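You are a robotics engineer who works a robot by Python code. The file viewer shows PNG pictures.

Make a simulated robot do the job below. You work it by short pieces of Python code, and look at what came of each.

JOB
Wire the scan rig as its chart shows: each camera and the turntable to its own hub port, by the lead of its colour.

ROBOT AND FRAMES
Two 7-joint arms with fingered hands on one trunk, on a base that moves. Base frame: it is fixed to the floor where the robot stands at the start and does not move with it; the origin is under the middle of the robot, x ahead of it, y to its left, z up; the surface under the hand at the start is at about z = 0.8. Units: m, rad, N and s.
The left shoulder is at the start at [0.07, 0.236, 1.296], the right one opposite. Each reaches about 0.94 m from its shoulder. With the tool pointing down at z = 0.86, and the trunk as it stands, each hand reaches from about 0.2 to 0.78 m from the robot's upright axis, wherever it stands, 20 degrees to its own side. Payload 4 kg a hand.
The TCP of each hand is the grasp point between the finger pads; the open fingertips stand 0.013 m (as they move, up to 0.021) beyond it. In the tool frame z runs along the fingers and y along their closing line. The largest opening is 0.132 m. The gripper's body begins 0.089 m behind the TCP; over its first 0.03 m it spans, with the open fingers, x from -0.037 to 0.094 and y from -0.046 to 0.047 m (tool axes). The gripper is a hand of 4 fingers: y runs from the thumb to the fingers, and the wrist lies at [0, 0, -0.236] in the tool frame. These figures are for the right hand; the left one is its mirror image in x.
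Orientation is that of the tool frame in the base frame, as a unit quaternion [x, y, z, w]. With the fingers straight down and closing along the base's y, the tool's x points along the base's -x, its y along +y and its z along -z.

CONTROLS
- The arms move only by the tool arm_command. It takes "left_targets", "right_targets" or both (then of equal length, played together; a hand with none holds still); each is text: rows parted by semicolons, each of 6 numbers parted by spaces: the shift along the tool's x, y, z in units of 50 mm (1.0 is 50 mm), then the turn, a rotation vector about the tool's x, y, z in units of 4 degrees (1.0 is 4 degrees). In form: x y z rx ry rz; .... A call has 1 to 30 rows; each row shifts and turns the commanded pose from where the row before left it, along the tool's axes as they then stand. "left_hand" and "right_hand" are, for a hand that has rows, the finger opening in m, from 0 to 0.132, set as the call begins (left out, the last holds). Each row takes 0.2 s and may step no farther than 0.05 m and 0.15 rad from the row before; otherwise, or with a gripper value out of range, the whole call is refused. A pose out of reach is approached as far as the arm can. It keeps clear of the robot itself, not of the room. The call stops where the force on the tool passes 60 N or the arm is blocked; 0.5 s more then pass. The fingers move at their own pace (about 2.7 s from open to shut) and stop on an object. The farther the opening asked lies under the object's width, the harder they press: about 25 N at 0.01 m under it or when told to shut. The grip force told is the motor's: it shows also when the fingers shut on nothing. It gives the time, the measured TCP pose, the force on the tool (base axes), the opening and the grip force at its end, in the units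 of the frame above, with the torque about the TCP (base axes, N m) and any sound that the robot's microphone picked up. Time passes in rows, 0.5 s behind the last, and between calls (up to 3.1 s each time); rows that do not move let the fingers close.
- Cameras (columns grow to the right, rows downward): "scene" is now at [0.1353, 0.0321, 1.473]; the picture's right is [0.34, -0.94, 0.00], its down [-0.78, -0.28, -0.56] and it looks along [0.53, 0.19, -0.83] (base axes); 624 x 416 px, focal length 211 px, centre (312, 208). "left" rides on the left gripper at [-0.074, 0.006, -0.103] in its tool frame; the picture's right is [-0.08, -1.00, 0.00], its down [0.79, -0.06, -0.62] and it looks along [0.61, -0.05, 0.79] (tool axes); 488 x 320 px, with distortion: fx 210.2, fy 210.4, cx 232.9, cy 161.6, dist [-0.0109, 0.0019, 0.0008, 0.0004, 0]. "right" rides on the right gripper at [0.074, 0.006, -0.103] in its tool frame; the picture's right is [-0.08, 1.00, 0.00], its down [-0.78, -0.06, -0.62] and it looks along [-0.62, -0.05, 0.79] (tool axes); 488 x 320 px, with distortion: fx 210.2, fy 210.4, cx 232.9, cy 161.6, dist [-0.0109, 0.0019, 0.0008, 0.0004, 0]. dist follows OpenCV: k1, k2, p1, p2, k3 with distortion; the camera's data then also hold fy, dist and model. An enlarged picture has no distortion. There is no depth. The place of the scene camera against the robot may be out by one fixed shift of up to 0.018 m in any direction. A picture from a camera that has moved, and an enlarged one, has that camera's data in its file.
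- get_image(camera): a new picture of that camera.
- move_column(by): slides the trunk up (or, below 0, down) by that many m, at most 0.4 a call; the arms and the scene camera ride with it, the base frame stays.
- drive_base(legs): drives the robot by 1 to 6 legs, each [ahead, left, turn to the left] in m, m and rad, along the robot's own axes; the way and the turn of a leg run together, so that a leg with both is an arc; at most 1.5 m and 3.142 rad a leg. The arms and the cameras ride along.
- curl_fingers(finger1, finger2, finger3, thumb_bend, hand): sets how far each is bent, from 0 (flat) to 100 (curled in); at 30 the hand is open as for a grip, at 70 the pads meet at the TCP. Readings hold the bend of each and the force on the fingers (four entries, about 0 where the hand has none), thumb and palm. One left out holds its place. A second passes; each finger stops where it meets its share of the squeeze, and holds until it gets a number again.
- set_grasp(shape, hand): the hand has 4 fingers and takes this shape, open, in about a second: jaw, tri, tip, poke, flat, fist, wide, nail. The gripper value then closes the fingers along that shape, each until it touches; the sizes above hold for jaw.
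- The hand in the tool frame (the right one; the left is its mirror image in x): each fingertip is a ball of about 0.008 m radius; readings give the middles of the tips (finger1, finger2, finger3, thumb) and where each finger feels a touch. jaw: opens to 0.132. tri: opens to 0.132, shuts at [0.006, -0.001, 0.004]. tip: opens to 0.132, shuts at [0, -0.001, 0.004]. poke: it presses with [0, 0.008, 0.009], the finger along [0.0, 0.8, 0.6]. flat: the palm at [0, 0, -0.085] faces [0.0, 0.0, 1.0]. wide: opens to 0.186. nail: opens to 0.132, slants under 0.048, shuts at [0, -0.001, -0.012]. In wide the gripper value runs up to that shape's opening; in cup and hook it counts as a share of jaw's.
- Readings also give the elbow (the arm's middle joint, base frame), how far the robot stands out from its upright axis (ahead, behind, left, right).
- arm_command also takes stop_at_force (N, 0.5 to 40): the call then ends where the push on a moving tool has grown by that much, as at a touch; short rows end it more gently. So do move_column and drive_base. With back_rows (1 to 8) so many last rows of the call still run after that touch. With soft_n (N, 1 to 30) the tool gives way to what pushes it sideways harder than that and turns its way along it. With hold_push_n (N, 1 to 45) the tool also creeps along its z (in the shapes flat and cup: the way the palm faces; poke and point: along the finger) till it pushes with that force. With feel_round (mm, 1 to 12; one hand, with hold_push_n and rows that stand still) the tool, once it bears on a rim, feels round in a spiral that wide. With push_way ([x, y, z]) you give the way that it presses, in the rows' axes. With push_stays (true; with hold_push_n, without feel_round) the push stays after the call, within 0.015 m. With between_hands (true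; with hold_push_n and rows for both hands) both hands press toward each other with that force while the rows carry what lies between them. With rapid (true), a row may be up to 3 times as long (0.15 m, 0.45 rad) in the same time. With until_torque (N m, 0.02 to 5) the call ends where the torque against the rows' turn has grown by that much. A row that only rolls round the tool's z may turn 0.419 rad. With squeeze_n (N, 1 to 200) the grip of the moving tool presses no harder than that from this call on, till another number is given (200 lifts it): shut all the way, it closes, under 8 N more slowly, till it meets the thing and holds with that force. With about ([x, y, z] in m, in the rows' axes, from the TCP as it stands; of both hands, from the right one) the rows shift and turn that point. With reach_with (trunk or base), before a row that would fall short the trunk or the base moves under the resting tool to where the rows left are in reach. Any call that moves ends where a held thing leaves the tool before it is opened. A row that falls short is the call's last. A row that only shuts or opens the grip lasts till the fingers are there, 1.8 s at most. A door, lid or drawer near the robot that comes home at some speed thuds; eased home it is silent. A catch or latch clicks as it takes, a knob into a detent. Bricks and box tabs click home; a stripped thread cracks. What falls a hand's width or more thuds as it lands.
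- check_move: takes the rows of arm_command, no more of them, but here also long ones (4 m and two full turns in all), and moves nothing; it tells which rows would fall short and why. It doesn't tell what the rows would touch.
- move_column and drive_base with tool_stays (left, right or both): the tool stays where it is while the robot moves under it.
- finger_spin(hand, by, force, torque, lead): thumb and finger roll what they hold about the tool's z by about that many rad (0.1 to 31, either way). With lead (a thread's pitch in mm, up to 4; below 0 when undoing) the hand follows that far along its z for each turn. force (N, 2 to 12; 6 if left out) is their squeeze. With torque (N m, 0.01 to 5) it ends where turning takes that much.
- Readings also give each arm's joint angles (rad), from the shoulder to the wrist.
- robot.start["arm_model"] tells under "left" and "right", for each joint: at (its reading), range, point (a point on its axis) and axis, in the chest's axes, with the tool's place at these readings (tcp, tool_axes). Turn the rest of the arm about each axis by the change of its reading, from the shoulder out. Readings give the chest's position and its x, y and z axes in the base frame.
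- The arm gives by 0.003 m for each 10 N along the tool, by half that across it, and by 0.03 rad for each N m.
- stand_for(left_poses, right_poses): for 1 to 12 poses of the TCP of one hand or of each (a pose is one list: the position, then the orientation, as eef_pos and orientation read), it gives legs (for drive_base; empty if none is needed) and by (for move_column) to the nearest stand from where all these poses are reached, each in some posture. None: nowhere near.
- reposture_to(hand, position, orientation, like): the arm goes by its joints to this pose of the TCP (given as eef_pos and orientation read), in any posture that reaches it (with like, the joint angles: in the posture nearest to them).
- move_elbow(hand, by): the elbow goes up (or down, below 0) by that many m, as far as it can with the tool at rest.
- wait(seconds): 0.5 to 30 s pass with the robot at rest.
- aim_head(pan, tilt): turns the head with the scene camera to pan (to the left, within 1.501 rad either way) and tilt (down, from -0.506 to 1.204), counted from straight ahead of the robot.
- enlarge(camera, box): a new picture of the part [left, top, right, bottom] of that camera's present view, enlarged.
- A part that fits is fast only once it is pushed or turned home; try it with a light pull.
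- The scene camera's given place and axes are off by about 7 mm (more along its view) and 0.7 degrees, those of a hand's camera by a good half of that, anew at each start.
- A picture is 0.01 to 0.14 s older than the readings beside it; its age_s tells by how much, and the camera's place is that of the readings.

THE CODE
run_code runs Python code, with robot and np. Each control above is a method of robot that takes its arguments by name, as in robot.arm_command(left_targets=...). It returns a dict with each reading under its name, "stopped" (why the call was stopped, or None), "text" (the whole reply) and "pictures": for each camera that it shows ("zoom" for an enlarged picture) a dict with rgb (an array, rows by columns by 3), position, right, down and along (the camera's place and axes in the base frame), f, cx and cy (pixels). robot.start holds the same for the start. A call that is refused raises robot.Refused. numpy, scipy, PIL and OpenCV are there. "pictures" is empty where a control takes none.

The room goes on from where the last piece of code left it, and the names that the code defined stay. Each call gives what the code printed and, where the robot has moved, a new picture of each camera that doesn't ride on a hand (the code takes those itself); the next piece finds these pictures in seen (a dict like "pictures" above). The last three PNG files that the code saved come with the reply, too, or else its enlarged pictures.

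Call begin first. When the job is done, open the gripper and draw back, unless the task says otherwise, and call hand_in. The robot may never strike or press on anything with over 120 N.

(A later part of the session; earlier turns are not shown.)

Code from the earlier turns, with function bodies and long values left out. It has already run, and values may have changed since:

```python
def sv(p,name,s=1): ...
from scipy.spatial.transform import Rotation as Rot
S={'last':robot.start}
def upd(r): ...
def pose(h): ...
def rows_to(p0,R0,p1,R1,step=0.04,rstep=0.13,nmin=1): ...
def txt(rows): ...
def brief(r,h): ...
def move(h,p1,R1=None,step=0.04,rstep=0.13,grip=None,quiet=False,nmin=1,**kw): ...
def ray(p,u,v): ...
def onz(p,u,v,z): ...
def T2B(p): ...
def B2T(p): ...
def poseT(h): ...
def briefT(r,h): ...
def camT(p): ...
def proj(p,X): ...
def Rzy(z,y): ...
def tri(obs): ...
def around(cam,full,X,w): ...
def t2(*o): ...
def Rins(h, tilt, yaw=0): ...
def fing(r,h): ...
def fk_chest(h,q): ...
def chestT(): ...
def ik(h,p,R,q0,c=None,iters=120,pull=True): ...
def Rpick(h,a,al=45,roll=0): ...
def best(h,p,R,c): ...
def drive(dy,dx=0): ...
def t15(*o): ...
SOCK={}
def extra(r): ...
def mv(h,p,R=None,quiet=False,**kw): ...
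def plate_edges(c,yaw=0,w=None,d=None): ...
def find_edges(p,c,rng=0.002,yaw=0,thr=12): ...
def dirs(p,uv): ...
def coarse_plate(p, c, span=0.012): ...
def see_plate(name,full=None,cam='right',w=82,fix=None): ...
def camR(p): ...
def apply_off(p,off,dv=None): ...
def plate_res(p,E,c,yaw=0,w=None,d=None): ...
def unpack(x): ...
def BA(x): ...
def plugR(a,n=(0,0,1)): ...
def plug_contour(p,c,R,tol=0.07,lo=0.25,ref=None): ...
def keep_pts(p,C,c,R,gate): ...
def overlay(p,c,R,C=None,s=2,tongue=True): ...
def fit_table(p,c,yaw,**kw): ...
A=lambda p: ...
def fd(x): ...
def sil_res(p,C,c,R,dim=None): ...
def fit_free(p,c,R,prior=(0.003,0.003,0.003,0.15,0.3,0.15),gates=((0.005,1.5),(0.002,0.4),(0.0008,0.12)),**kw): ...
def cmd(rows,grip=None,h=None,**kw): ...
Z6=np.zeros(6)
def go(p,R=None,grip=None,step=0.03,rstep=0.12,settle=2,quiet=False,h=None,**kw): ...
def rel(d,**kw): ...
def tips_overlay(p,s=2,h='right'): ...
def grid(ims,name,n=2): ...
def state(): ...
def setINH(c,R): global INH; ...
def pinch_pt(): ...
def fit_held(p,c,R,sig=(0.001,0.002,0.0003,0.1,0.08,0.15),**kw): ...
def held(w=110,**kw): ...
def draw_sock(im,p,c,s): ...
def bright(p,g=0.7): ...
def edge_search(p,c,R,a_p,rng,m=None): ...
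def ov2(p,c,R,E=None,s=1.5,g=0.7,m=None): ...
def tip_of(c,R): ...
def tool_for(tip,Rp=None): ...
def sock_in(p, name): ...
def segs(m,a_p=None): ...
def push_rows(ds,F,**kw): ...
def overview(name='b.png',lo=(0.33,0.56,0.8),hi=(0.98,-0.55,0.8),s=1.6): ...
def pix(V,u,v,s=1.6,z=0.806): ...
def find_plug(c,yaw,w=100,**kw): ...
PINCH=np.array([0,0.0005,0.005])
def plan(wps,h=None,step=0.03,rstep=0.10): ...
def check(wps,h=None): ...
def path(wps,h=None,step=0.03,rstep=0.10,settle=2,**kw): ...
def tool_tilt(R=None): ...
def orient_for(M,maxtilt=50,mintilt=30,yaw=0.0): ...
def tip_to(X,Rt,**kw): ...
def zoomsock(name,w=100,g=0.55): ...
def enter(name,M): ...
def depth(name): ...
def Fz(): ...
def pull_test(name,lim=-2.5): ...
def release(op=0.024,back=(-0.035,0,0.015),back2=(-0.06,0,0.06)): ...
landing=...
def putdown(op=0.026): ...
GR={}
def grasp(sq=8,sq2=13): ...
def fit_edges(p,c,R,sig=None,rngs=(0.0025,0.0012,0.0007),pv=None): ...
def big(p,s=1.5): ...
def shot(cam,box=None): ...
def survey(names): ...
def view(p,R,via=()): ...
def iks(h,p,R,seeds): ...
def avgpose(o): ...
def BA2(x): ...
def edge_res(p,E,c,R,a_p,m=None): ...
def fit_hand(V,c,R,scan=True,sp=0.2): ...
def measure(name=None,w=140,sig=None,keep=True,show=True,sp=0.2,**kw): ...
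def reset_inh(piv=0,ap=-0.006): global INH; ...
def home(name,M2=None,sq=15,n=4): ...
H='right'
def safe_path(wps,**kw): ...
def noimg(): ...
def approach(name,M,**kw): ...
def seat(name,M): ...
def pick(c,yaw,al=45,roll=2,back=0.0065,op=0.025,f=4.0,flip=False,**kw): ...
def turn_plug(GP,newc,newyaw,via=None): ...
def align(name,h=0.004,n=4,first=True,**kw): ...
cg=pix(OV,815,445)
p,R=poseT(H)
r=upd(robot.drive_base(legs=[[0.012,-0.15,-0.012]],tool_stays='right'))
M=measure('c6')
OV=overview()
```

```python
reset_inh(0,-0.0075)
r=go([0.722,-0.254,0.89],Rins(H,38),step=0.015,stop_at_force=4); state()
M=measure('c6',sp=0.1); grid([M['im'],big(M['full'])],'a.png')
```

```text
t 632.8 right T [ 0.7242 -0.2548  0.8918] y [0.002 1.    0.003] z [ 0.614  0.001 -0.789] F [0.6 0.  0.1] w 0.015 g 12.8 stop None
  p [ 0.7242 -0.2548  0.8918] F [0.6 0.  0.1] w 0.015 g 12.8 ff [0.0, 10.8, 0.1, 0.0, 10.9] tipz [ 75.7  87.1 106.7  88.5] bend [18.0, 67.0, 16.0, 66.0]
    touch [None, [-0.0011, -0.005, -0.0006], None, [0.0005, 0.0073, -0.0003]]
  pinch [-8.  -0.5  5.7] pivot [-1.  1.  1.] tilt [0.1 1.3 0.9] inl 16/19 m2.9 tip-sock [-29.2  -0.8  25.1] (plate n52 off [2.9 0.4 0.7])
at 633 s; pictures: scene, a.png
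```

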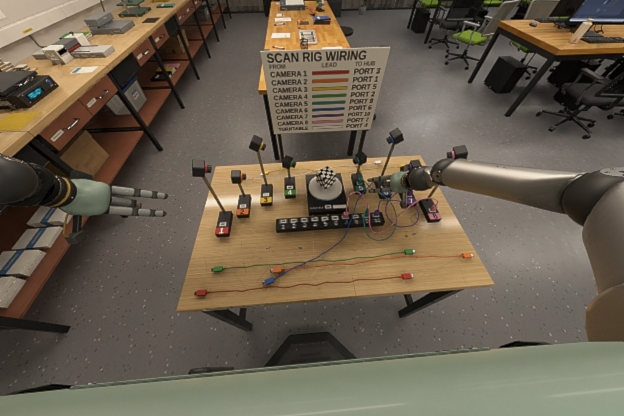

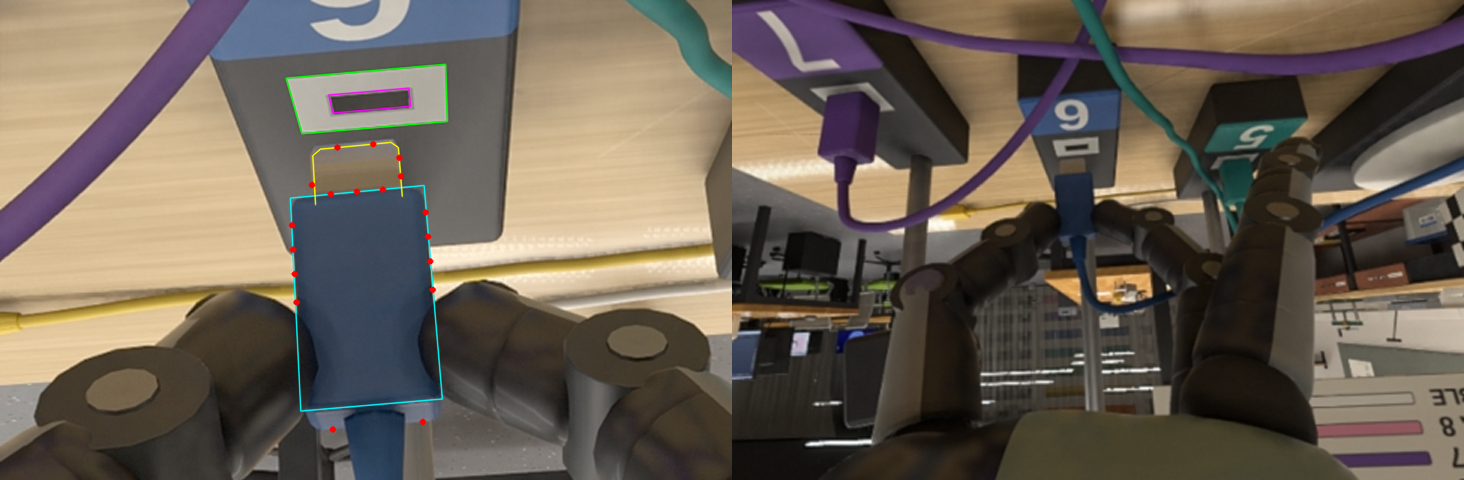

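```python
M=approach('c6',M,first=False) if False else None
def approach(name,M,first=True,**kw):
    Rt=orient_for(M,**kw); tip_to(SOCK[name]+[-0.004,0,0.02],Rt,step=0.012,stop_at_force=4,settle=0)
    if not S['last']['stopped']: tip_to(SOCK[name]+[0,0,0.012],Rt,step=0.01,stop_at_force=4)
    state()
    if S['last']['stopped']: raise RuntimeError('touch')
    return align(name,first=first,**kw)
M=measure('c6',sp=0.03)
M=approach('c6',M,first=False); state(); grid([M['im'],big(M['full'])],'c.png')
if M['n']>=13 and abs(M['d'][0])<0.0015 and abs(M['d'][1])<0.001: ok=seat('c6',M)
```

```text
pinch [-8.  -0.5  5.6] pivot [-1.  1.  1.] tilt [0.3 1.3 0.9] inl 16/19 m8.2 tip-sock [-29.1  -0.8  25.1] (plate n52 off [2.9 0.4 0.7])
  p [ 0.7497 -0.255   0.8779] F [ 0.7 -0.1 -1. ] w 0.015 g 12.8 ff [0.0, 10.9, 0.0, 0.0, 10.8] tipz [64.5 73.3 93.9 74.3] bend [18.0, 67.0, 16.0, 66.0]
    touch [None, [-0.0006, -0.0042, -0.002], None, [-0.0002, 0.0068, 0.0001]]
  pinch [-8.  -0.5  6. ] pivot [-2.  0.  1.] tilt [-1.2 -0.5 -0. ] inl 17/19 m25.7 tip-sock [-3.2 -0.8 13. ] (plate n52 off [ 1.8  1.  -1.3])
  pinch [-7.9 -0.4  6.1] pivot [-2. -0.  2.] tilt [-0.6 -0.7  0.3] inl 13/19 m24.0 tip-sock [-0.6  0.6  3.9] (plate n52 off [ 1.6  1.4 -0.1])
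  tool tilt 36.7
  p [ 0.7521 -0.2529  0.8699] F [ 0.1 -0.9 -0.3] w 0.015 g 12.6 ff [0.0, 11.0, 0.1, 0.1, 10.8] tipz [56.2 65.3 85.8 66.3] bend [18.0, 67.0, 16.0, 66.0]
    touch [None, [-0.0007, -0.0051, -0.0012], None, [-0.0002, 0.0074, -0.0006]]
  !! stopped in row 8 (right hand): the force on the tool changed by as much as was asked; the commanded pose now lies on the row's line, as far along as the tool got
  p [ 0.7534 -0.2541  0.8638] F [ 0.9  1.4 -0.3] w 0.0154 g 12.5 ff [0.1, 11.5, 0.0, 0.0, 11.0] tipz [50.3 60.7 80.  60.2] bend [18.0, 67.0, 16.0, 66.0]
    touch [None, [-0.0007, -0.0067, 0.0013], None, [0.0, 0.0079, -0.0003]]
  pinch [-7.8 -0.6  6. ] pivot [-3.  2.  1.] tilt [-1.9  1.7 -0.8] inl 9/13 m0.0 tip-sock [ 1.2  0.8 -2.4] (plate n52 off [2.3 0.8 0.4])
  plumb [ 0.7 -0.3  0. ]
  !! heard: snap
  p [ 0.7543 -0.2555  0.8557] F [-1.1 -1.3 11.6] w 0.0154 g 15.1 ff [0.1, 15.0, 0.0, 0.0, 15.6] tipz [42.  52.6 71.9 52.6] bend [17.0, 67.0, 16.0, 66.0]
    touch [None, [0.0007, -0.0053, 0.0004], None, [0.0002, 0.0057, -0.0007]]
  p [ 0.7545 -0.2554  0.8554] F [-2.5 -1.  13.4] w 0.0154 g 14.8 ff [0.0, 15.9, 0.0, 0.1, 17.0] tipz [41.9 52.3 71.9 52.3] bend [17.0, 67.0, 16.0, 66.0]
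    touch [None, [-0.0008, -0.0057, 0.0003], None, [0.0001, 0.0075, -0.0001]]
snap True
  pull [np.float64(10.3), np.float64(8.5), np.float64(4.3), np.float64(4.1), np.float64(1.8), np.float64(2.4), np.float64(0.6), np.float64(-1.5), np.float64(-1.0), np.float64(-3.5)]
at 650 s; pictures: scene, c.png, a.png
```

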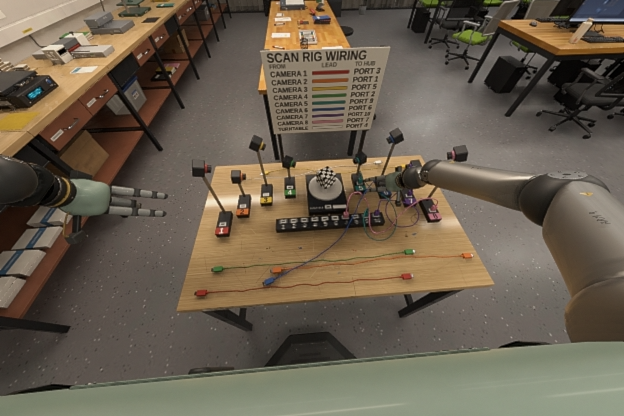

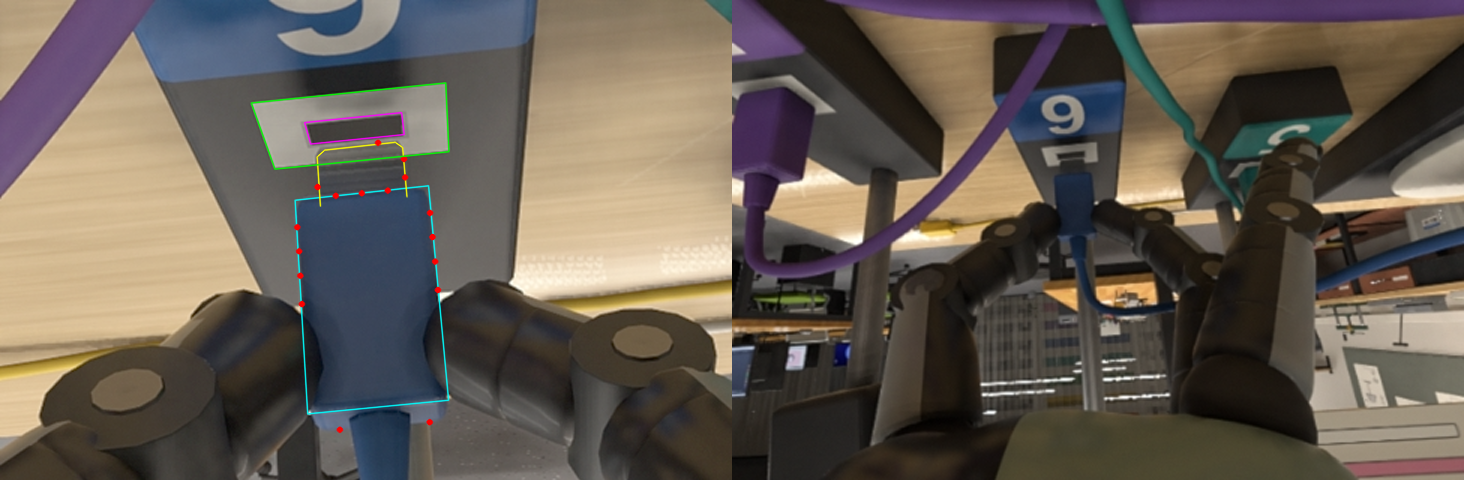

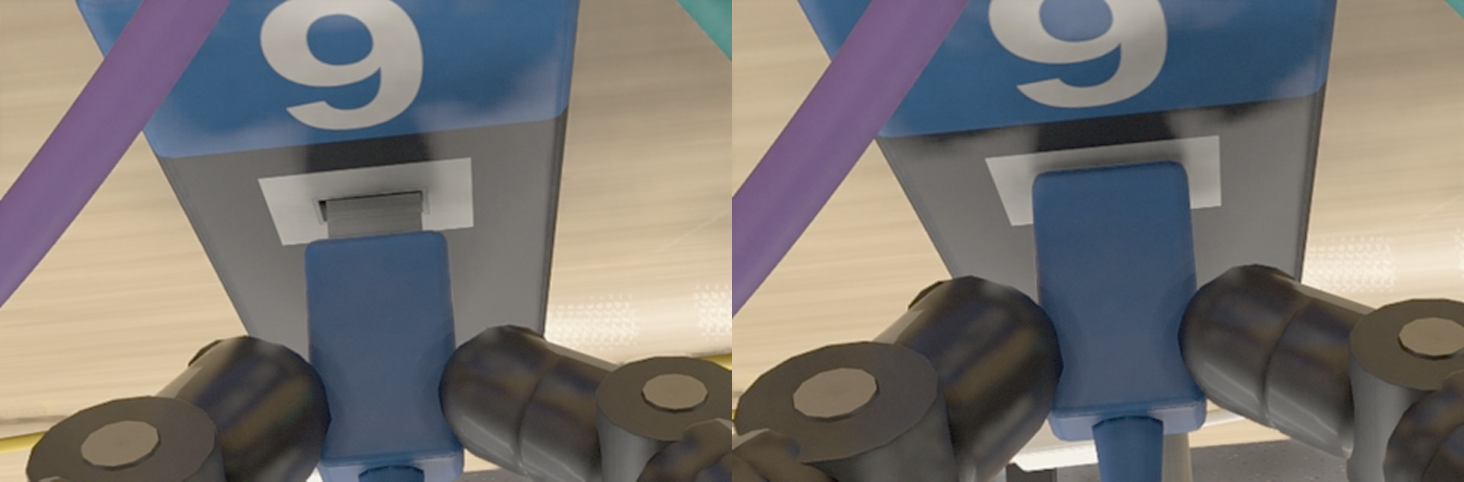

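```python
release(op=0.023,back=(-0.03,0,0.022),back2=(-0.06,0,0.09))
safe_path([([0.55,-0.30,1.05],Rins(H,25,0)),([0.47,-0.42,1.05],Rins(H,20,0))]); OV=overview()
```

```text
p [ 0.753  -0.255   0.8577] F [-0.3  0.3  0.2] w 0.0242 g 0.0 ff [0.0, 0.0, 0.0, 0.1, 0.0] tipz [54.9 53.4 77.4 53.8] bend [1.0, 63.0, 8.0, 63.0]
  p [ 0.7236 -0.253   0.8786] F [ 0.3 -0.7  0. ] w 0.0242 g 0.0 ff [0.0, 0.1, 0.0, 0.0, 0.1] tipz [ 75.7  74.3 105.   74.7] bend [1.0, 63.0, 1.0, 63.0]
  p [ 0.6628 -0.2542  0.9688] F [-0.9 -0.8  0.1] w 0.0242 g 0.1 ff [0.0, 0.1, 0.1, 0.0, 0.0] tipz [165.7 164.5 195.1 164.9] bend [1.0, 63.0, 1.0, 63.0]
t 659.1 right T [ 0.4697 -0.4211  1.0488] y [0.001 1.    0.004] z [ 0.346  0.003 -0.938] F [-0.4  0.2 -1.3] w 0.0242 g 0.0 stop None
   q [1.475, 1.662, -1.587, 1.874, -1.115, -0.094, 0.194] elbow [ 0.08 -0.46  1.38]
at 659 s; pictures: scene, b.png
```

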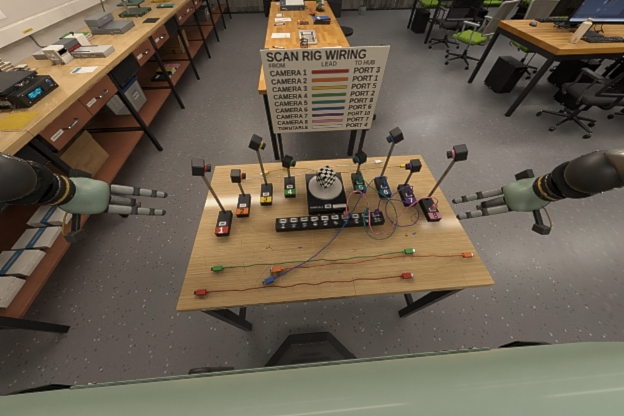

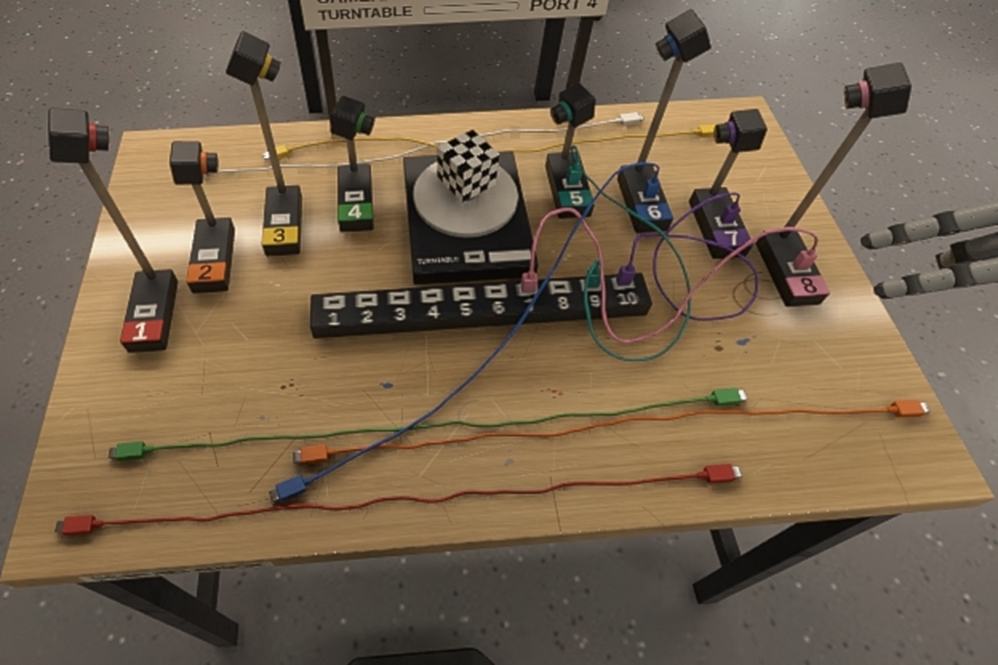

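```python
noimg(); cg=pix(OV,289,488); ct=pix(OV,340,462,z=0.803); yaw=np.arctan2(*(cg-ct)[1::-1]); print(cg,np.rad2deg(yaw)); a=np.array([np.cos(yaw),np.sin(yaw),0])
drive(0.12)
safe_path([([0.47,0.0,1.03],Rins(H,10,-10)),([0.42,0.18,0.97],Rins(H,0,-50)),([cg[0],cg[1],0.90],Rpick(H,a,45,2))])
full=shot(H); c,Rp,V,K,rms=find_plug(cg,yaw); a=Rp.apply([1,0,0]); print(c,np.rad2deg(np.arctan2(a[1],a[0])),rms)
V2=around(H,full,c,200); grid([landing(full,c,Rp,back=0.0065),landing(V2,c,Rp,back=0.0065)],'a.png')
```

```text
[0.3848 0.2545 0.806 ] 114.6080975299238
base [0.0088 0.2442 0.    ] 0.267 None
t 666.8 right T [0.3848 0.2543 0.898 ] y [0.909 0.416 0.032] z [-0.274  0.654 -0.706] F [0.3 0.  0.9] w 0.0245 g 0.0 stop None
   q [1.155, 0.653, -1.826, 1.758, -0.656, 0.23, 2.136] elbow [ 0.35 -0.18  1.25]
[0.3868 0.248  0.806 ] 108.91627290262619 0.10935484285331913
at 667 s; pictures: scene, a.png
```

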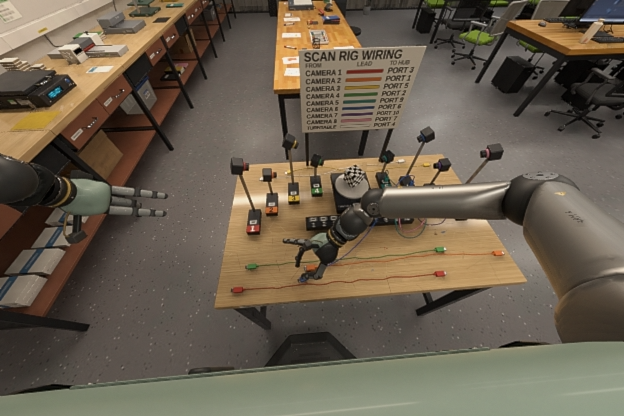

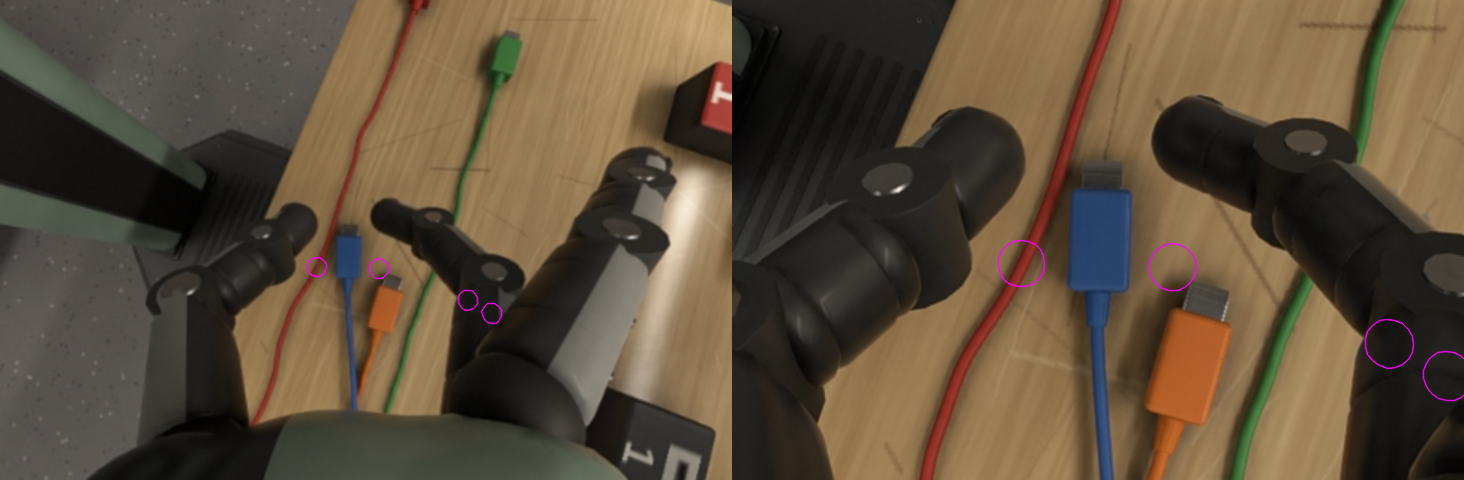

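```python
noimg(); briefT(S['last'],H); yaw=np.arctan2(a[1],a[0])
safe_path([([0.42,0.20,0.95],Rins(H,0,-40)),([0.42,0.22,0.95],Rins(H,0,40)),([c[0],c[1],0.87],Rpick(H,-a,0,3))])
GP=pick(c,yaw,al=0,roll=3,back=0.0,flip=True,op=0.024)
full=shot(H); cc,Rp,V,K,rms=find_plug(GP[0],yaw,w=150); print((Rp.inv().apply(pinch_pt()-cc)*1000).round(1)); grid([big(full),ov2(V,cc,Rp,K)],'a.png')
```

```text
t 666.8 right T [0.3848 0.2543 0.898 ] y [0.909 0.416 0.032] z [-0.274  0.654 -0.706] F [0.3 0.  0.9] w 0.0245 g 0.0 stop None
t 675.4 right T [0.3877 0.2491 0.871 ] y [-0.945 -0.322  0.052] z [-0.047 -0.021 -0.999] F [-0.3  0.1  1. ] w 0.0245 g 0.1 stop None
   q [1.545, 0.024, -2.217, 1.759, -0.949, -0.094, -0.197] elbow [0.42 0.03 1.36]
plug [0.3865 0.2499 0.806 ] yaw 108.7
  !! stopped in row 8 (right hand): the force on the tool changed by as much as was asked; the commanded pose now lies on the row's line, as far along as the tool got
  p [0.3872 0.2484 0.8159] F [-0.4 -0.8  2.8] w 0.025 g 0.0 ff [0.1, 0.0, 0.1, 0.0, 0.0] tipz [32.8 11.8 34.6 11.8] bend [1.0, 63.0, 1.0, 62.0]
[0.4 0.4 4.9]
at 683 s; pictures: scene, a.png
```

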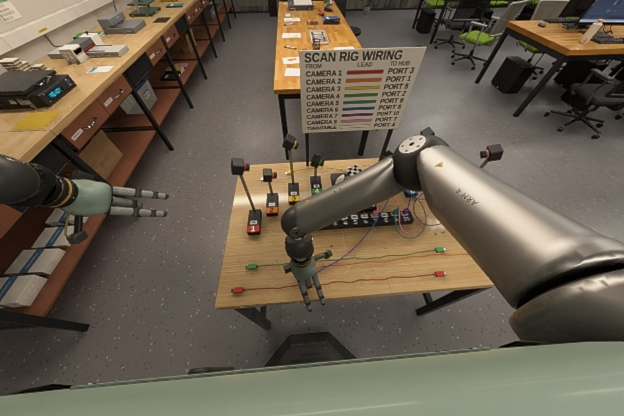

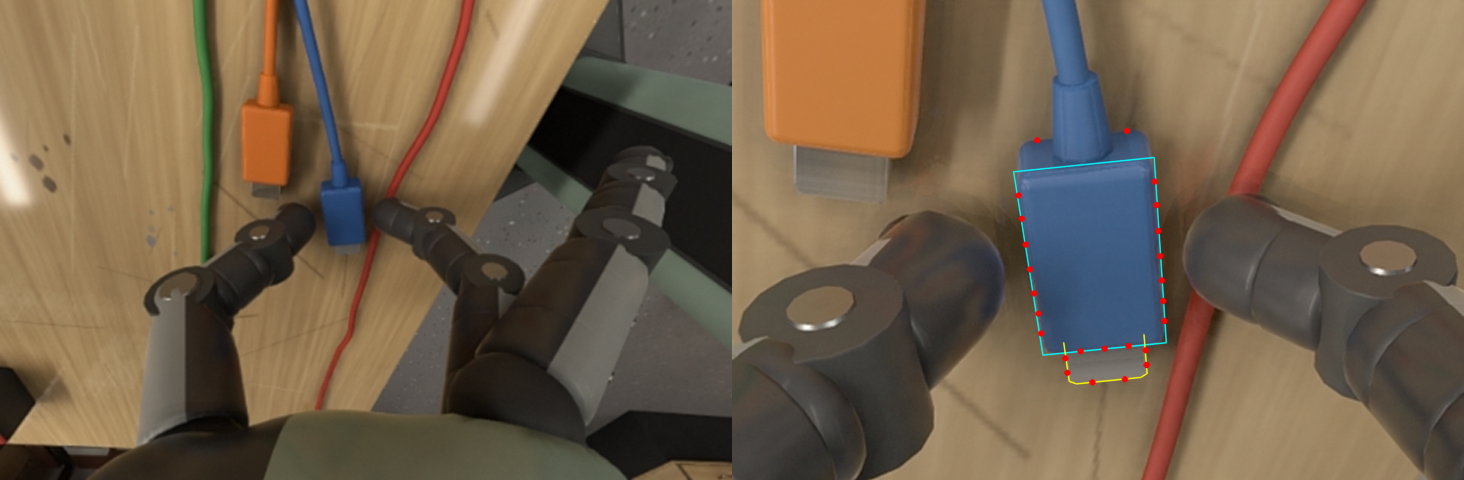

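```python
def turn_plug(GP,newc,newyaw,via=None,lift=0.03):
    c,Rp=GP[0],GP[1]; a=Rp.apply([1,0,0]); yaw=np.arctan2(a[1],a[0]); dpsi=(newyaw-yaw+np.pi)%(2*np.pi)-np.pi
    p0,R0=poseT(H); loc=p0-c
    cmd([Z6]*6,grip=0.0,squeeze_n=7); state()
    Rz=Rot.from_rotvec([0,0,dpsi]); R1=Rz*R0; p1=np.r_[newc[:2],c[2]]+Rz.apply(loc)
    path([(p0+[0,0,lift],R0)],step=0.006,settle=0); state()
    wps=[(p1+np.r_[via if via is not None else [0,0],lift],R1),(p1+[0,0,0.005],R1)]; path(wps,step=0.012,rstep=0.08); state()
    rel([0,0,-0.007],step=0.001,settle=0,stop_at_force=2.5,quiet=True)
    cmd([Z6]*5,grip=0.026); rel([0,0,0.05],step=0.015,quiet=True)
turn_plug((cc,Rp),np.array([0.52,0.278]),np.deg2rad(108),via=[0.003,-0.012])
full=shot(H); c,Rp,V,K,rms=find_plug([0.52,0.278],np.deg2rad(108),w=130); a=Rp.apply([1,0,0]); print(c,np.rad2deg(np.arctan2(a[1],a[0])),rms); grid([big(full),ov2(V,c,Rp,K)],'a.png')
```

```text
p [0.388  0.2477 0.8155] F [-1.  -0.7  3.1] w 0.014 g 6.6 ff [0.0, 6.2, 0.1, 0.0, 6.3] tipz [17.  11.  16.  10.6] bend [23.0, 65.0, 27.0, 67.0]
    touch [None, [0.0005, -0.0063, -0.0003], None, [0.0003, 0.0072, 0.0004]]
t 687.1 right T [0.3861 0.2498 0.8463] y [-0.945 -0.322  0.055] z [-0.05  -0.024 -0.998] F [-0.  -0.5  0. ] w 0.0139 g 6.7 stop None
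   q [1.41, 0.065, -2.133, 1.686, -1.038, -0.175, -0.288] elbow [0.42 0.02 1.31]
  p [0.3861 0.2498 0.8463] F [-0.  -0.5  0. ] w 0.0139 g 6.7 ff [0.0, 7.0, 0.0, 0.1, 7.0] tipz [47.2 41.1 46.6 41.3] bend [24.0, 65.0, 27.0, 66.0]
    touch [None, [0.0003, -0.0057, -0.0013], None, [0.0009, 0.0072, 0.0002]]
t 690.6 right T [0.5213 0.2779 0.8204] y [-0.949 -0.311  0.055] z [-0.052 -0.017 -0.999] F [-0.3  0.5  0.2] w 0.0139 g 7.1 stop None
   q [1.354, -0.119, -2.169, 1.04, -0.998, 0.126, -0.639] elbow [0.41 0.08 1.29]
  p [0.5213 0.2779 0.8204] F [-0.3  0.5  0.2] w 0.0139 g 7.1 ff [0.0, 7.1, 0.0, 0.1, 7.0] tipz [21.1 15.2 20.8 15.4] bend [24.0, 65.0, 27.0, 66.0]
    touch [None, [-0.0002, -0.0051, -0.0005], None, [0.0015, 0.007, 0.001]]
  !! stopped in row 8 (right hand): the force on the tool changed by as much as was asked; the commanded pose now lies on the row's line, as far along as the tool got
[0.5193 0.2802 0.806 ] 95.363497785599 0.03373716409149456
at 696 s; pictures: scene, a.png
```

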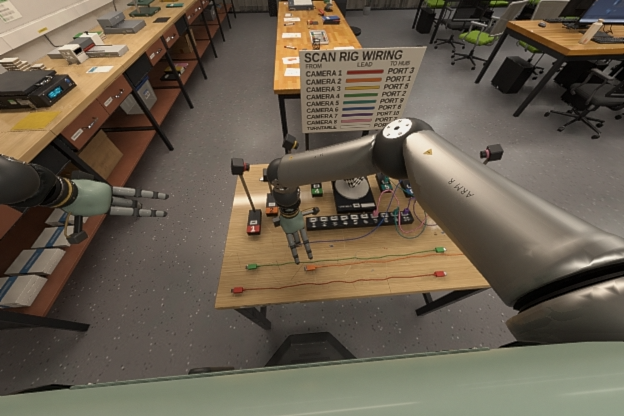

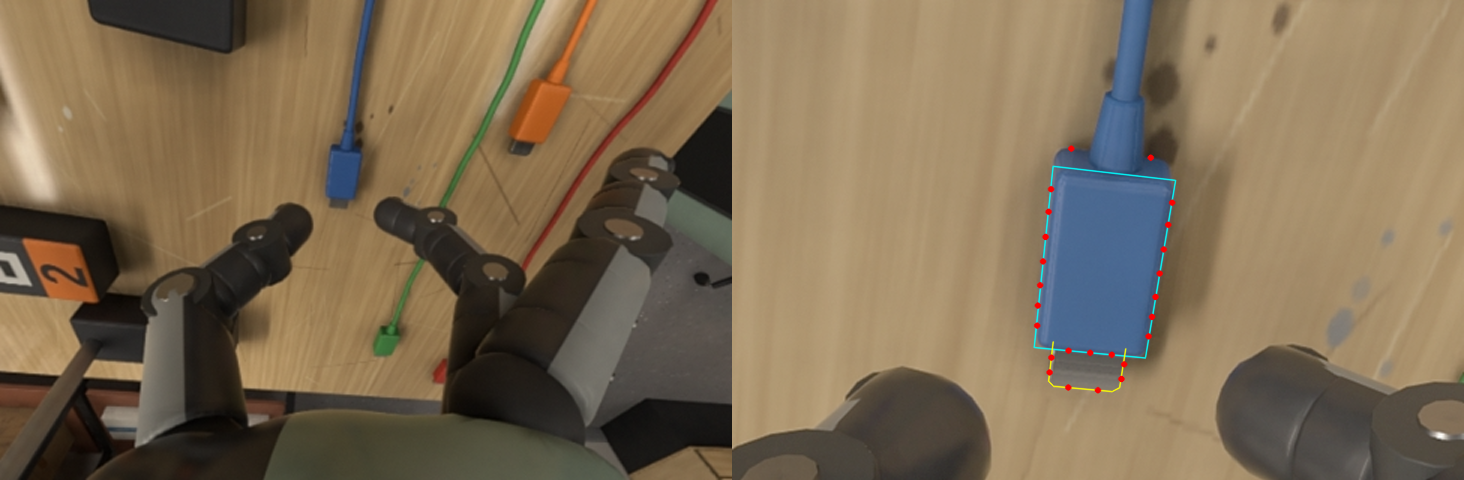

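```python
BOXES={'hub':([0.581,-0.21,0.8],[0.628,0.229,0.8302]),'tt':([0.655,-0.074,0.8],[0.867,0.094,0.8302])}
for i in range(1,9):
    s=SOCK['c%d'%i]; BOXES['c%d'%i]=([s[0]-0.04,s[1]-0.0225,0.8],[s[0]+0.068,s[1]+0.0225,0.8302])
def hand_pts(h):
    sx=1 if h=='right' else -1; P=[]
    for t in np.linspace(0,1,12):
        for x in (-0.023,0.023): P.append((np.array([x*sx,0.103-0.072*t,-0.012-0.074*t]),0.0085,'idle'))
    for A_,B_,r0,r1,n in (([0,0.021,0.005],[0,0.04,-0.008],0.008,0.010,'f2'),([0,0.04,-0.008],[0,0.055,-0.033],0.010,0.011,'f2'),([0,0.055,-0.033],[0,0.03,-0.085],0.011,0.011,'f2'),
                       ([0,-0.022,0.0035],[0,-0.038,-0.015],0.010,0.012,'th'),([0,-0.038,-0.015],[0,-0.049,-0.044],0.012,0.013,'th')):
        for t in np.linspace(0,1,5): P.append((np.array(A_)*(1-t)+np.array(B_)*t,r0*(1-t)+r1*t,n))
    return P
def clearance(c,a,al=45,roll=2,back=0.0065,h=None):
    h=h or H; Rg=Rpick(h,a,al,roll); tgt=np.array(c)-back*np.array(a); tgt[2]=0.8117; pg=tgt-Rg.apply(PINCH); best=(1,'','')
    for q,r_,n in hand_pts(h):
        X=pg+Rg.apply(q)
        for k,(lo,hi) in BOXES.items():
            d=np.linalg.norm(np.maximum(np.maximum(np.array(lo)-X,X-np.array(hi)),0))-r_
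            if d<best[0]: best=(round(d*1000,1)/1000,n,k)
    return best
print('check purple 1',clearance([0.567,0.2597,0.806],[0.069,0.9976,0],45,3,0.002),'purple 2',clearance([0.578,0.282,0.806],[0.078,0.997,0],45,1.5))
for al,roll in ((45,2),(45,3),(42,2)): print(al,roll,clearance(c,a,al,roll))
noimg()
```

```text
check purple 1 (np.float64(-0.0036), 'f2', 'hub') purple 2 (np.float64(0.002), 'idle', 'hub')
45 2 (np.float64(-0.005), 'idle', 'hub')
45 3 (np.float64(-0.0039), 'idle', 'hub')
42 2 (np.float64(-0.0028), 'idle', 'hub')
at 696 s; pictures: a.png
```

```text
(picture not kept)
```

```python
for pc in ([0.52,0.295],[0.52,0.30],[0.55,0.295],[0.575,0.29]): print(pc,clearance(pc+[0.806],[-0.05,0.9987,0],45,1.8))
GP=pick(c,np.arctan2(a[1],a[0]),al=0,roll=0,back=0.002,flip=True)
turn_plug(GP,np.array([0.522,0.302]),np.deg2rad(98),lift=0.008)
c,Rp,V,K,rms=find_plug([0.522,0.302],np.deg2rad(96),w=130); a=Rp.apply([1,0,0]); print(c,np.rad2deg(np.arctan2(a[1],a[0])),rms,clearance(c,a,45,1.8))
if clearance(c,a,45,1.8)[0]>0:
    safe_path([([0.49,0.26,0.96],Rins(H,0,40)),([0.49,0.25,0.96],Rins(H,5,-40)),([c[0]-0.005,c[1]-0.005,0.90],Rpick(H,a,45,2))])
    GP=pick(c,np.arctan2(a[1],a[0]),roll=1.8)
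    M=grasp(); grid([M['im']],'a.png',1); print(S['last']['right_joint angles'])
```

```text
[0.52, 0.295] (np.float64(0.0012), 'idle', 'hub')
[0.52, 0.3] (np.float64(0.004900000000000001), 'idle', 'hub')
[0.55, 0.295] (np.float64(0.0012), 'idle', 'hub')
[0.575, 0.29] (np.float64(0.0052), 'idle', 'hub')
plug [0.5193 0.2802 0.806 ] yaw 95.5
  !! stopped in row 9 (right hand): the force on the tool changed by as much as was asked; the commanded pose now lies on the row's line, as far along as the tool got
  p [0.5195 0.2789 0.8151] F [-0.5 -0.4  0.4] w 0.0255 g 0.0 ff [0.0, 0.1, 0.1, 0.1, 0.0] tipz [26.9  9.4 27.3 12. ] bend [1.0, 62.0, 1.0, 62.0]
  p [0.5193 0.2788 0.8149] F [-0.2 -0.5  0.2] w 0.0143 g 6.7 ff [0.0, 6.4, 0.0, 0.0, 6.4] tipz [15.3  9.4 14.1 11.1] bend [16.0, 67.0, 21.0, 65.0]
    touch [None, [-0.001, -0.0037, 0.0002], None, [0.0005, 0.006, -0.0005]]
t 704.7 right T [0.5198 0.278  0.8225] y [-0.996 -0.084  0.006] z [-0.006  0.001 -1.   ] F [-0.   0.2 -0.3] w 0.0143 g 7.2 stop None
   q [1.335, -0.059, -2.089, 1.124, -1.018, -0.009, -0.41] elbow [0.41 0.06 1.29]
  p [0.5198 0.278  0.8225] F [-0.   0.2 -0.3] w 0.0143 g 7.2 ff [0.0, 6.5, 0.0, 0.0, 6.4] tipz [19.3 17.  18.6 18.7] bend [25.0, 67.0, 26.0, 65.0]
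    touch [None, [-0.0003, -0.0046, -0.0001], None, [0.0013, 0.0062, 0.0004]]
t 705.8 right T [0.522  0.2996 0.8215] y [-0.99  -0.138  0.003] z [-0.003 -0.003 -1.   ] F [ 0.1 -0.2 -0.4] w 0.0143 g 6.8 stop None
   q [1.323, -0.134, -2.107, 1.028, -1.019, 0.031, -0.468] elbow [0.41 0.08 1.28]
  p [0.522  0.2996 0.8215] F [ 0.1 -0.2 -0.4] w 0.0143 g 6.8 ff [0.0, 6.4, 0.0, 0.0, 6.4] tipz [17.4 15.9 17.3 17.7] bend [27.0, 67.0, 26.0, 65.0]
    touch [None, [-0.0012, -0.0046, -0.0005], None, [0.0008, 0.0062, 0.0]]
  !! stopped in row 8 (right hand): the force on the tool changed by as much as was asked; the commanded pose now lies on the row's line, as far along as the tool got
[0.5236 0.3037 0.806 ] 96.63586450526846 0.060355694095773696 (np.float64(0.009800000000000001), 'idle', 'hub')
t 719.9 right T [0.5168 0.2975 0.8989] y [0.993 0.113 0.038] z [-0.053  0.708 -0.704] F [-0.1 -0.3 -0.3] w 0.0268 g 0.1 stop None
   q [1.091, 0.508, -1.627, 1.466, -0.663, 0.182, 2.283] elbow [ 0.36 -0.13  1.23]
plug [0.5216 0.3017 0.806 ] yaw 96.7
  !! stopped in row 8 (right hand): the force on the tool changed by as much as was asked; the commanded pose now lies on the row's line, as far along as the tool got
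  p [0.5263 0.291  0.8152] F [-0.2  0.9  0.2] w 0.0256 g 0.1 ff [0.0, 0.0, 0.0, 0.0, 0.5] tipz [42.1 12.2 10.  12.1] bend [1.0, 62.0, 1.0, 62.0]
    touch [None, None, None, [-0.0061, -0.0037, 0.0121]]
  pinch before closing [-6.2 -0.8  5.7] rms 0.06
  p [0.5258 0.2925 0.8156] F [ 2.  -0.3  2.8] w 0.0152 g 7.9 ff [0.1, 6.8, 3.4, 0.1, 6.9] tipz [33.8 12.3  5.5 13. ] bend [20.0, 66.0, 13.0, 65.0]
    touch [None, [0.0004, -0.0058, -0.0003], [-0.0044, -0.0004, 0.004], [0.0001, 0.0071, 0.0011]]
  p [0.5242 0.2917 0.8348] F [ 0.2 -0.9 -1.2] w 0.0138 g 6.1 ff [0.0, 5.2, 0.0, 0.1, 5.1] tipz [50.9 31.3 18.2 31.8] bend [26.0, 66.0, 24.0, 65.0]
    touch [None, [-0.0002, -0.0063, 0.0002], None, [-0.0002, 0.0062, 0.0005]]
  pinch [-7.7 -0.6  5.7] pivot [0. 9. 1.] tilt [ 67.  -66.2 -57.3] inl 15/17 m0.6
  rel. table [0.1 8.7 1.2]
[1.019, 0.414, -1.67, 1.236, -0.618, 0.269, 2.166]
at 732 s; pictures: scene, a.png
```

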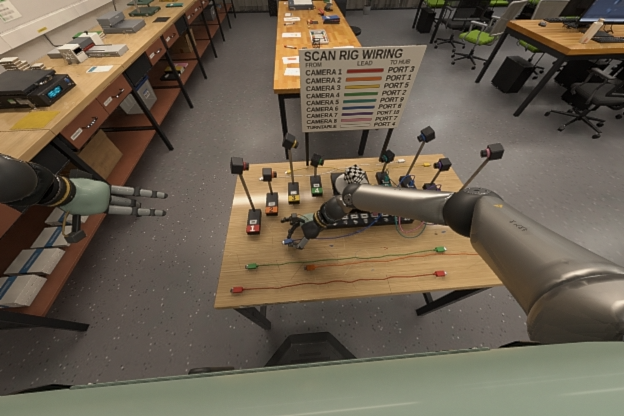

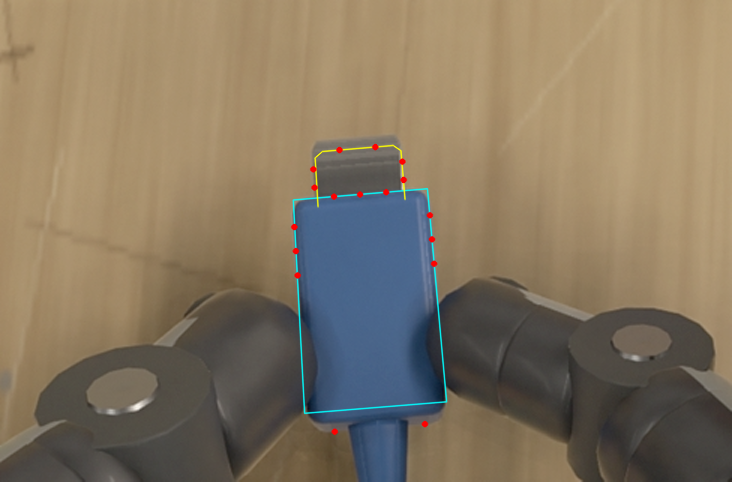

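```python
reset_inh(0,-0.0068)
p,R=poseT(H)
safe_path([(p+[0,-0.03,0.08],R),([0.53,0.15,1.0],Rins(H,20,-10)),([0.53,-0.14,1.06],Rins(H,28,0)),([0.57,-0.08,1.0],Rins(H,42,0)),([0.585,-0.011,0.96],Rins(H,47,0)),([0.585,-0.011,0.91],Rins(H,47,0))])
M=measure('p6',sp=0.1); grid([M['im'],big(M['full'])],'a.png')
```

```text
t 741.7 right T [ 0.5841 -0.0092  0.9099] y [ 0.005  1.    -0.   ] z [ 0.735 -0.004 -0.678] F [ 0.1 -0.2 -0.9] w 0.0138 g 5.9 stop None
   q [1.297, 0.96, -2.164, 1.946, 0.058, -0.916, 0.286] elbow [ 0.29 -0.26  1.3 ]
  pinch [-6.2 -0.3  6.7] pivot [-0. -4.  2.] tilt [ 1.5 -1.5  1.5] inl 15/19 m1.0 tip-sock [-19.8   1.3  46. ] (plate n0 off [0. 0. 0.])
at 742 s; pictures: scene, a.png
```

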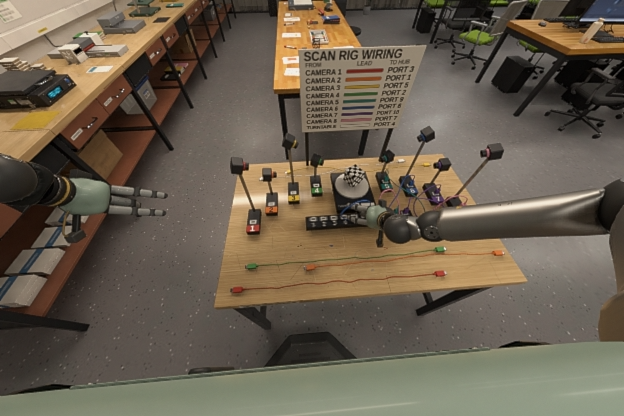

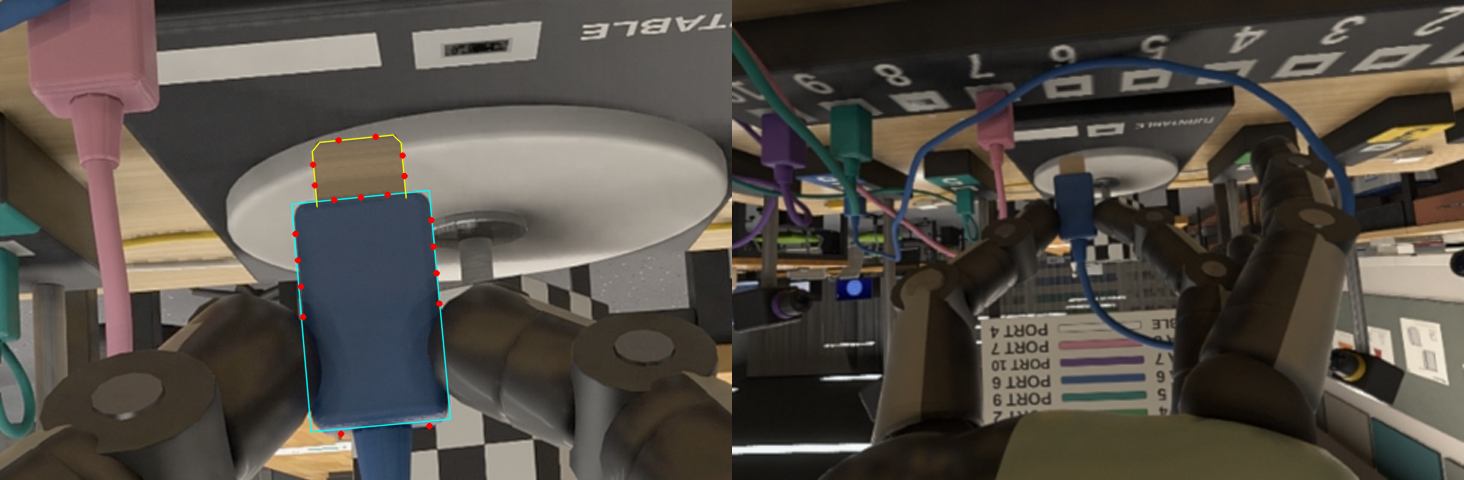

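```python
M=approach('p6',M,first=False); state(); grid([M['im'],big(M['full'])],'a.png')
```

```text
p [ 0.6048 -0.0114  0.8739] F [ 0.1  0.3 -0.1] w 0.0138 g 6.1 ff [0.0, 6.0, 0.0, 0.1, 5.9] tipz [55.6 70.9 90.7 71. ] bend [26.0, 66.0, 26.0, 66.0]
    touch [None, [0.0007, -0.0063, 0.0012], None, [-0.0007, 0.0068, 0.0008]]
  pinch [-6.1 -0.3  6.7] pivot [-1. -4.  2.] tilt [ 0.9 -0.5  0. ] inl 13/19 m24.3 tip-sock [-1.3  0.2 11.3] (plate n42 off [ 2.8 -0.2 -1. ])
  pinch [-6.3 -0.3  6.9] pivot [-2. -3.  2.] tilt [-0.4  1.6 -0.3] inl 13/17 m24.2 tip-sock [ 0.  -0.4  4. ] (plate n39 off [2.4 0.3 0.5])
  tool tilt 49.7
  p [ 0.6042 -0.012   0.8681] F [-0.8 -0.4  0.1] w 0.0138 g 5.7 ff [0.0, 5.9, 0.0, 0.0, 6.0] tipz [50.2 65.2 85.6 65.1] bend [26.0, 66.0, 26.0, 66.0]
    touch [None, [-0.001, -0.006, -0.0001], None, [0.0001, 0.0071, 0.0004]]
at 745 s; pictures: scene, a.png
```

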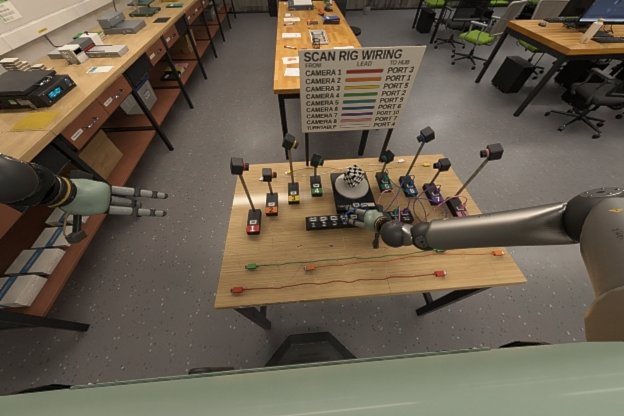

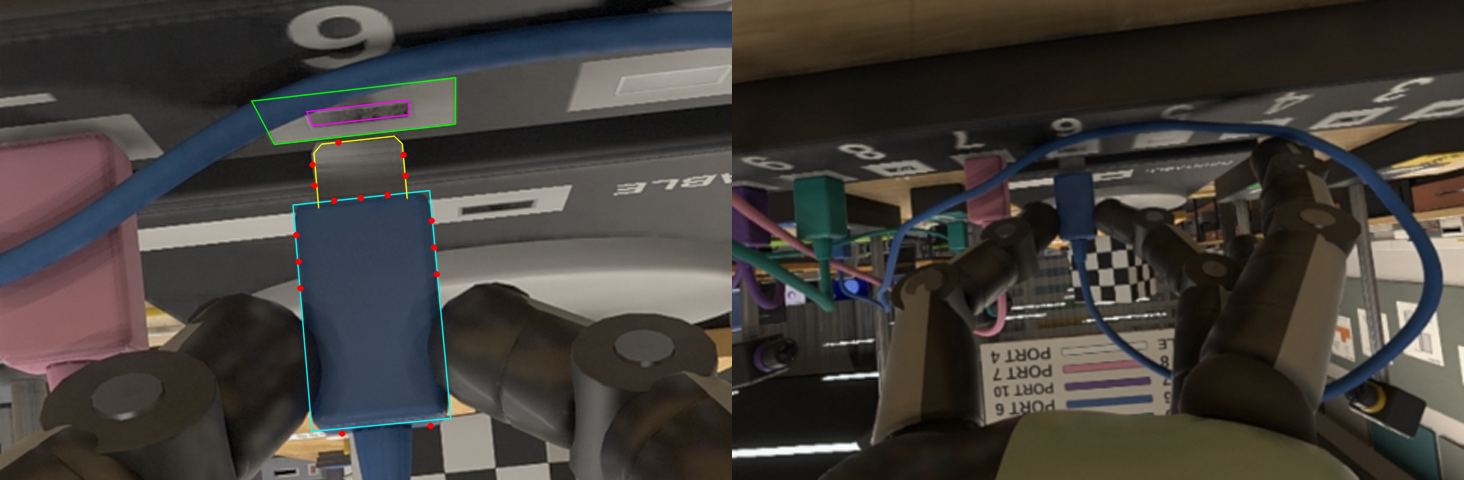

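```python
ok=seat('p6',M)
```

```text
!! stopped in row 8 (right hand): the force on the tool changed by as much as was asked; the commanded pose now lies on the row's line, as far along as the tool got
  p [ 0.6037 -0.0112  0.8614] F [-0.5  0.4 -0.4] w 0.0135 g 8.4 ff [0.1, 7.7, 0.1, 0.0, 7.4] tipz [44.  58.5 78.9 58.4] bend [26.0, 66.0, 26.0, 66.0]
    touch [None, [0.0002, -0.0046, 0.0014], None, [0.0, 0.0081, 0.0013]]
  pinch [-6.6 -0.2  7.3] pivot [-3. -2.  1.] tilt [-1.2  2.6 -0.7] inl 13/13 m0.0 tip-sock [ 2.7  1.  -2.2] (plate n0 off [0. 0. 0.])
  plumb [-0.1 -0.6  0. ]
  p [ 0.605  -0.0107  0.8564] F [-2.5 -1.  12.4] w 0.0141 g 14.6 ff [0.1, 14.8, 0.1, 0.0, 16.0] tipz [39.2 53.6 73.6 53. ] bend [26.0, 66.0, 27.0, 66.0]
    touch [None, [0.0007, -0.0047, -0.0007], None, [0.0, 0.0074, -0.0007]]
  !! heard: snap
  p [ 0.6041 -0.0123  0.8531] F [-1.8 -1.1 14.4] w 0.0141 g 14.8 ff [1.5, 14.9, 0.0, 0.0, 15.2] tipz [35.8 50.5 71.1 49.5] bend [25.0, 66.0, 27.0, 66.0]
    touch [[0.0046, -0.0002, 0.0039], [0.0002, -0.0048, -0.0006], None, [-0.0004, 0.0068, 0.0001]]
  p [ 0.6042 -0.0124  0.8528] F [-1.6 -2.5 14.3] w 0.0141 g 14.8 ff [2.2, 14.9, 0.0, 0.0, 15.0] tipz [35.7 50.2 71.  49.1] bend [25.0, 66.0, 27.0, 66.0]
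    touch [[0.0053, 0.0021, 0.0037], [0.0005, -0.0047, -0.001], None, [-0.0005, 0.0067, -0.0007]]
snap True
  pull [np.float64(11.8), np.float64(8.6), np.float64(4.7), np.float64(3.2), np.float64(1.5), np.float64(0.8), np.float64(-3.1)]
at 761 s; pictures: scene, a.png
```

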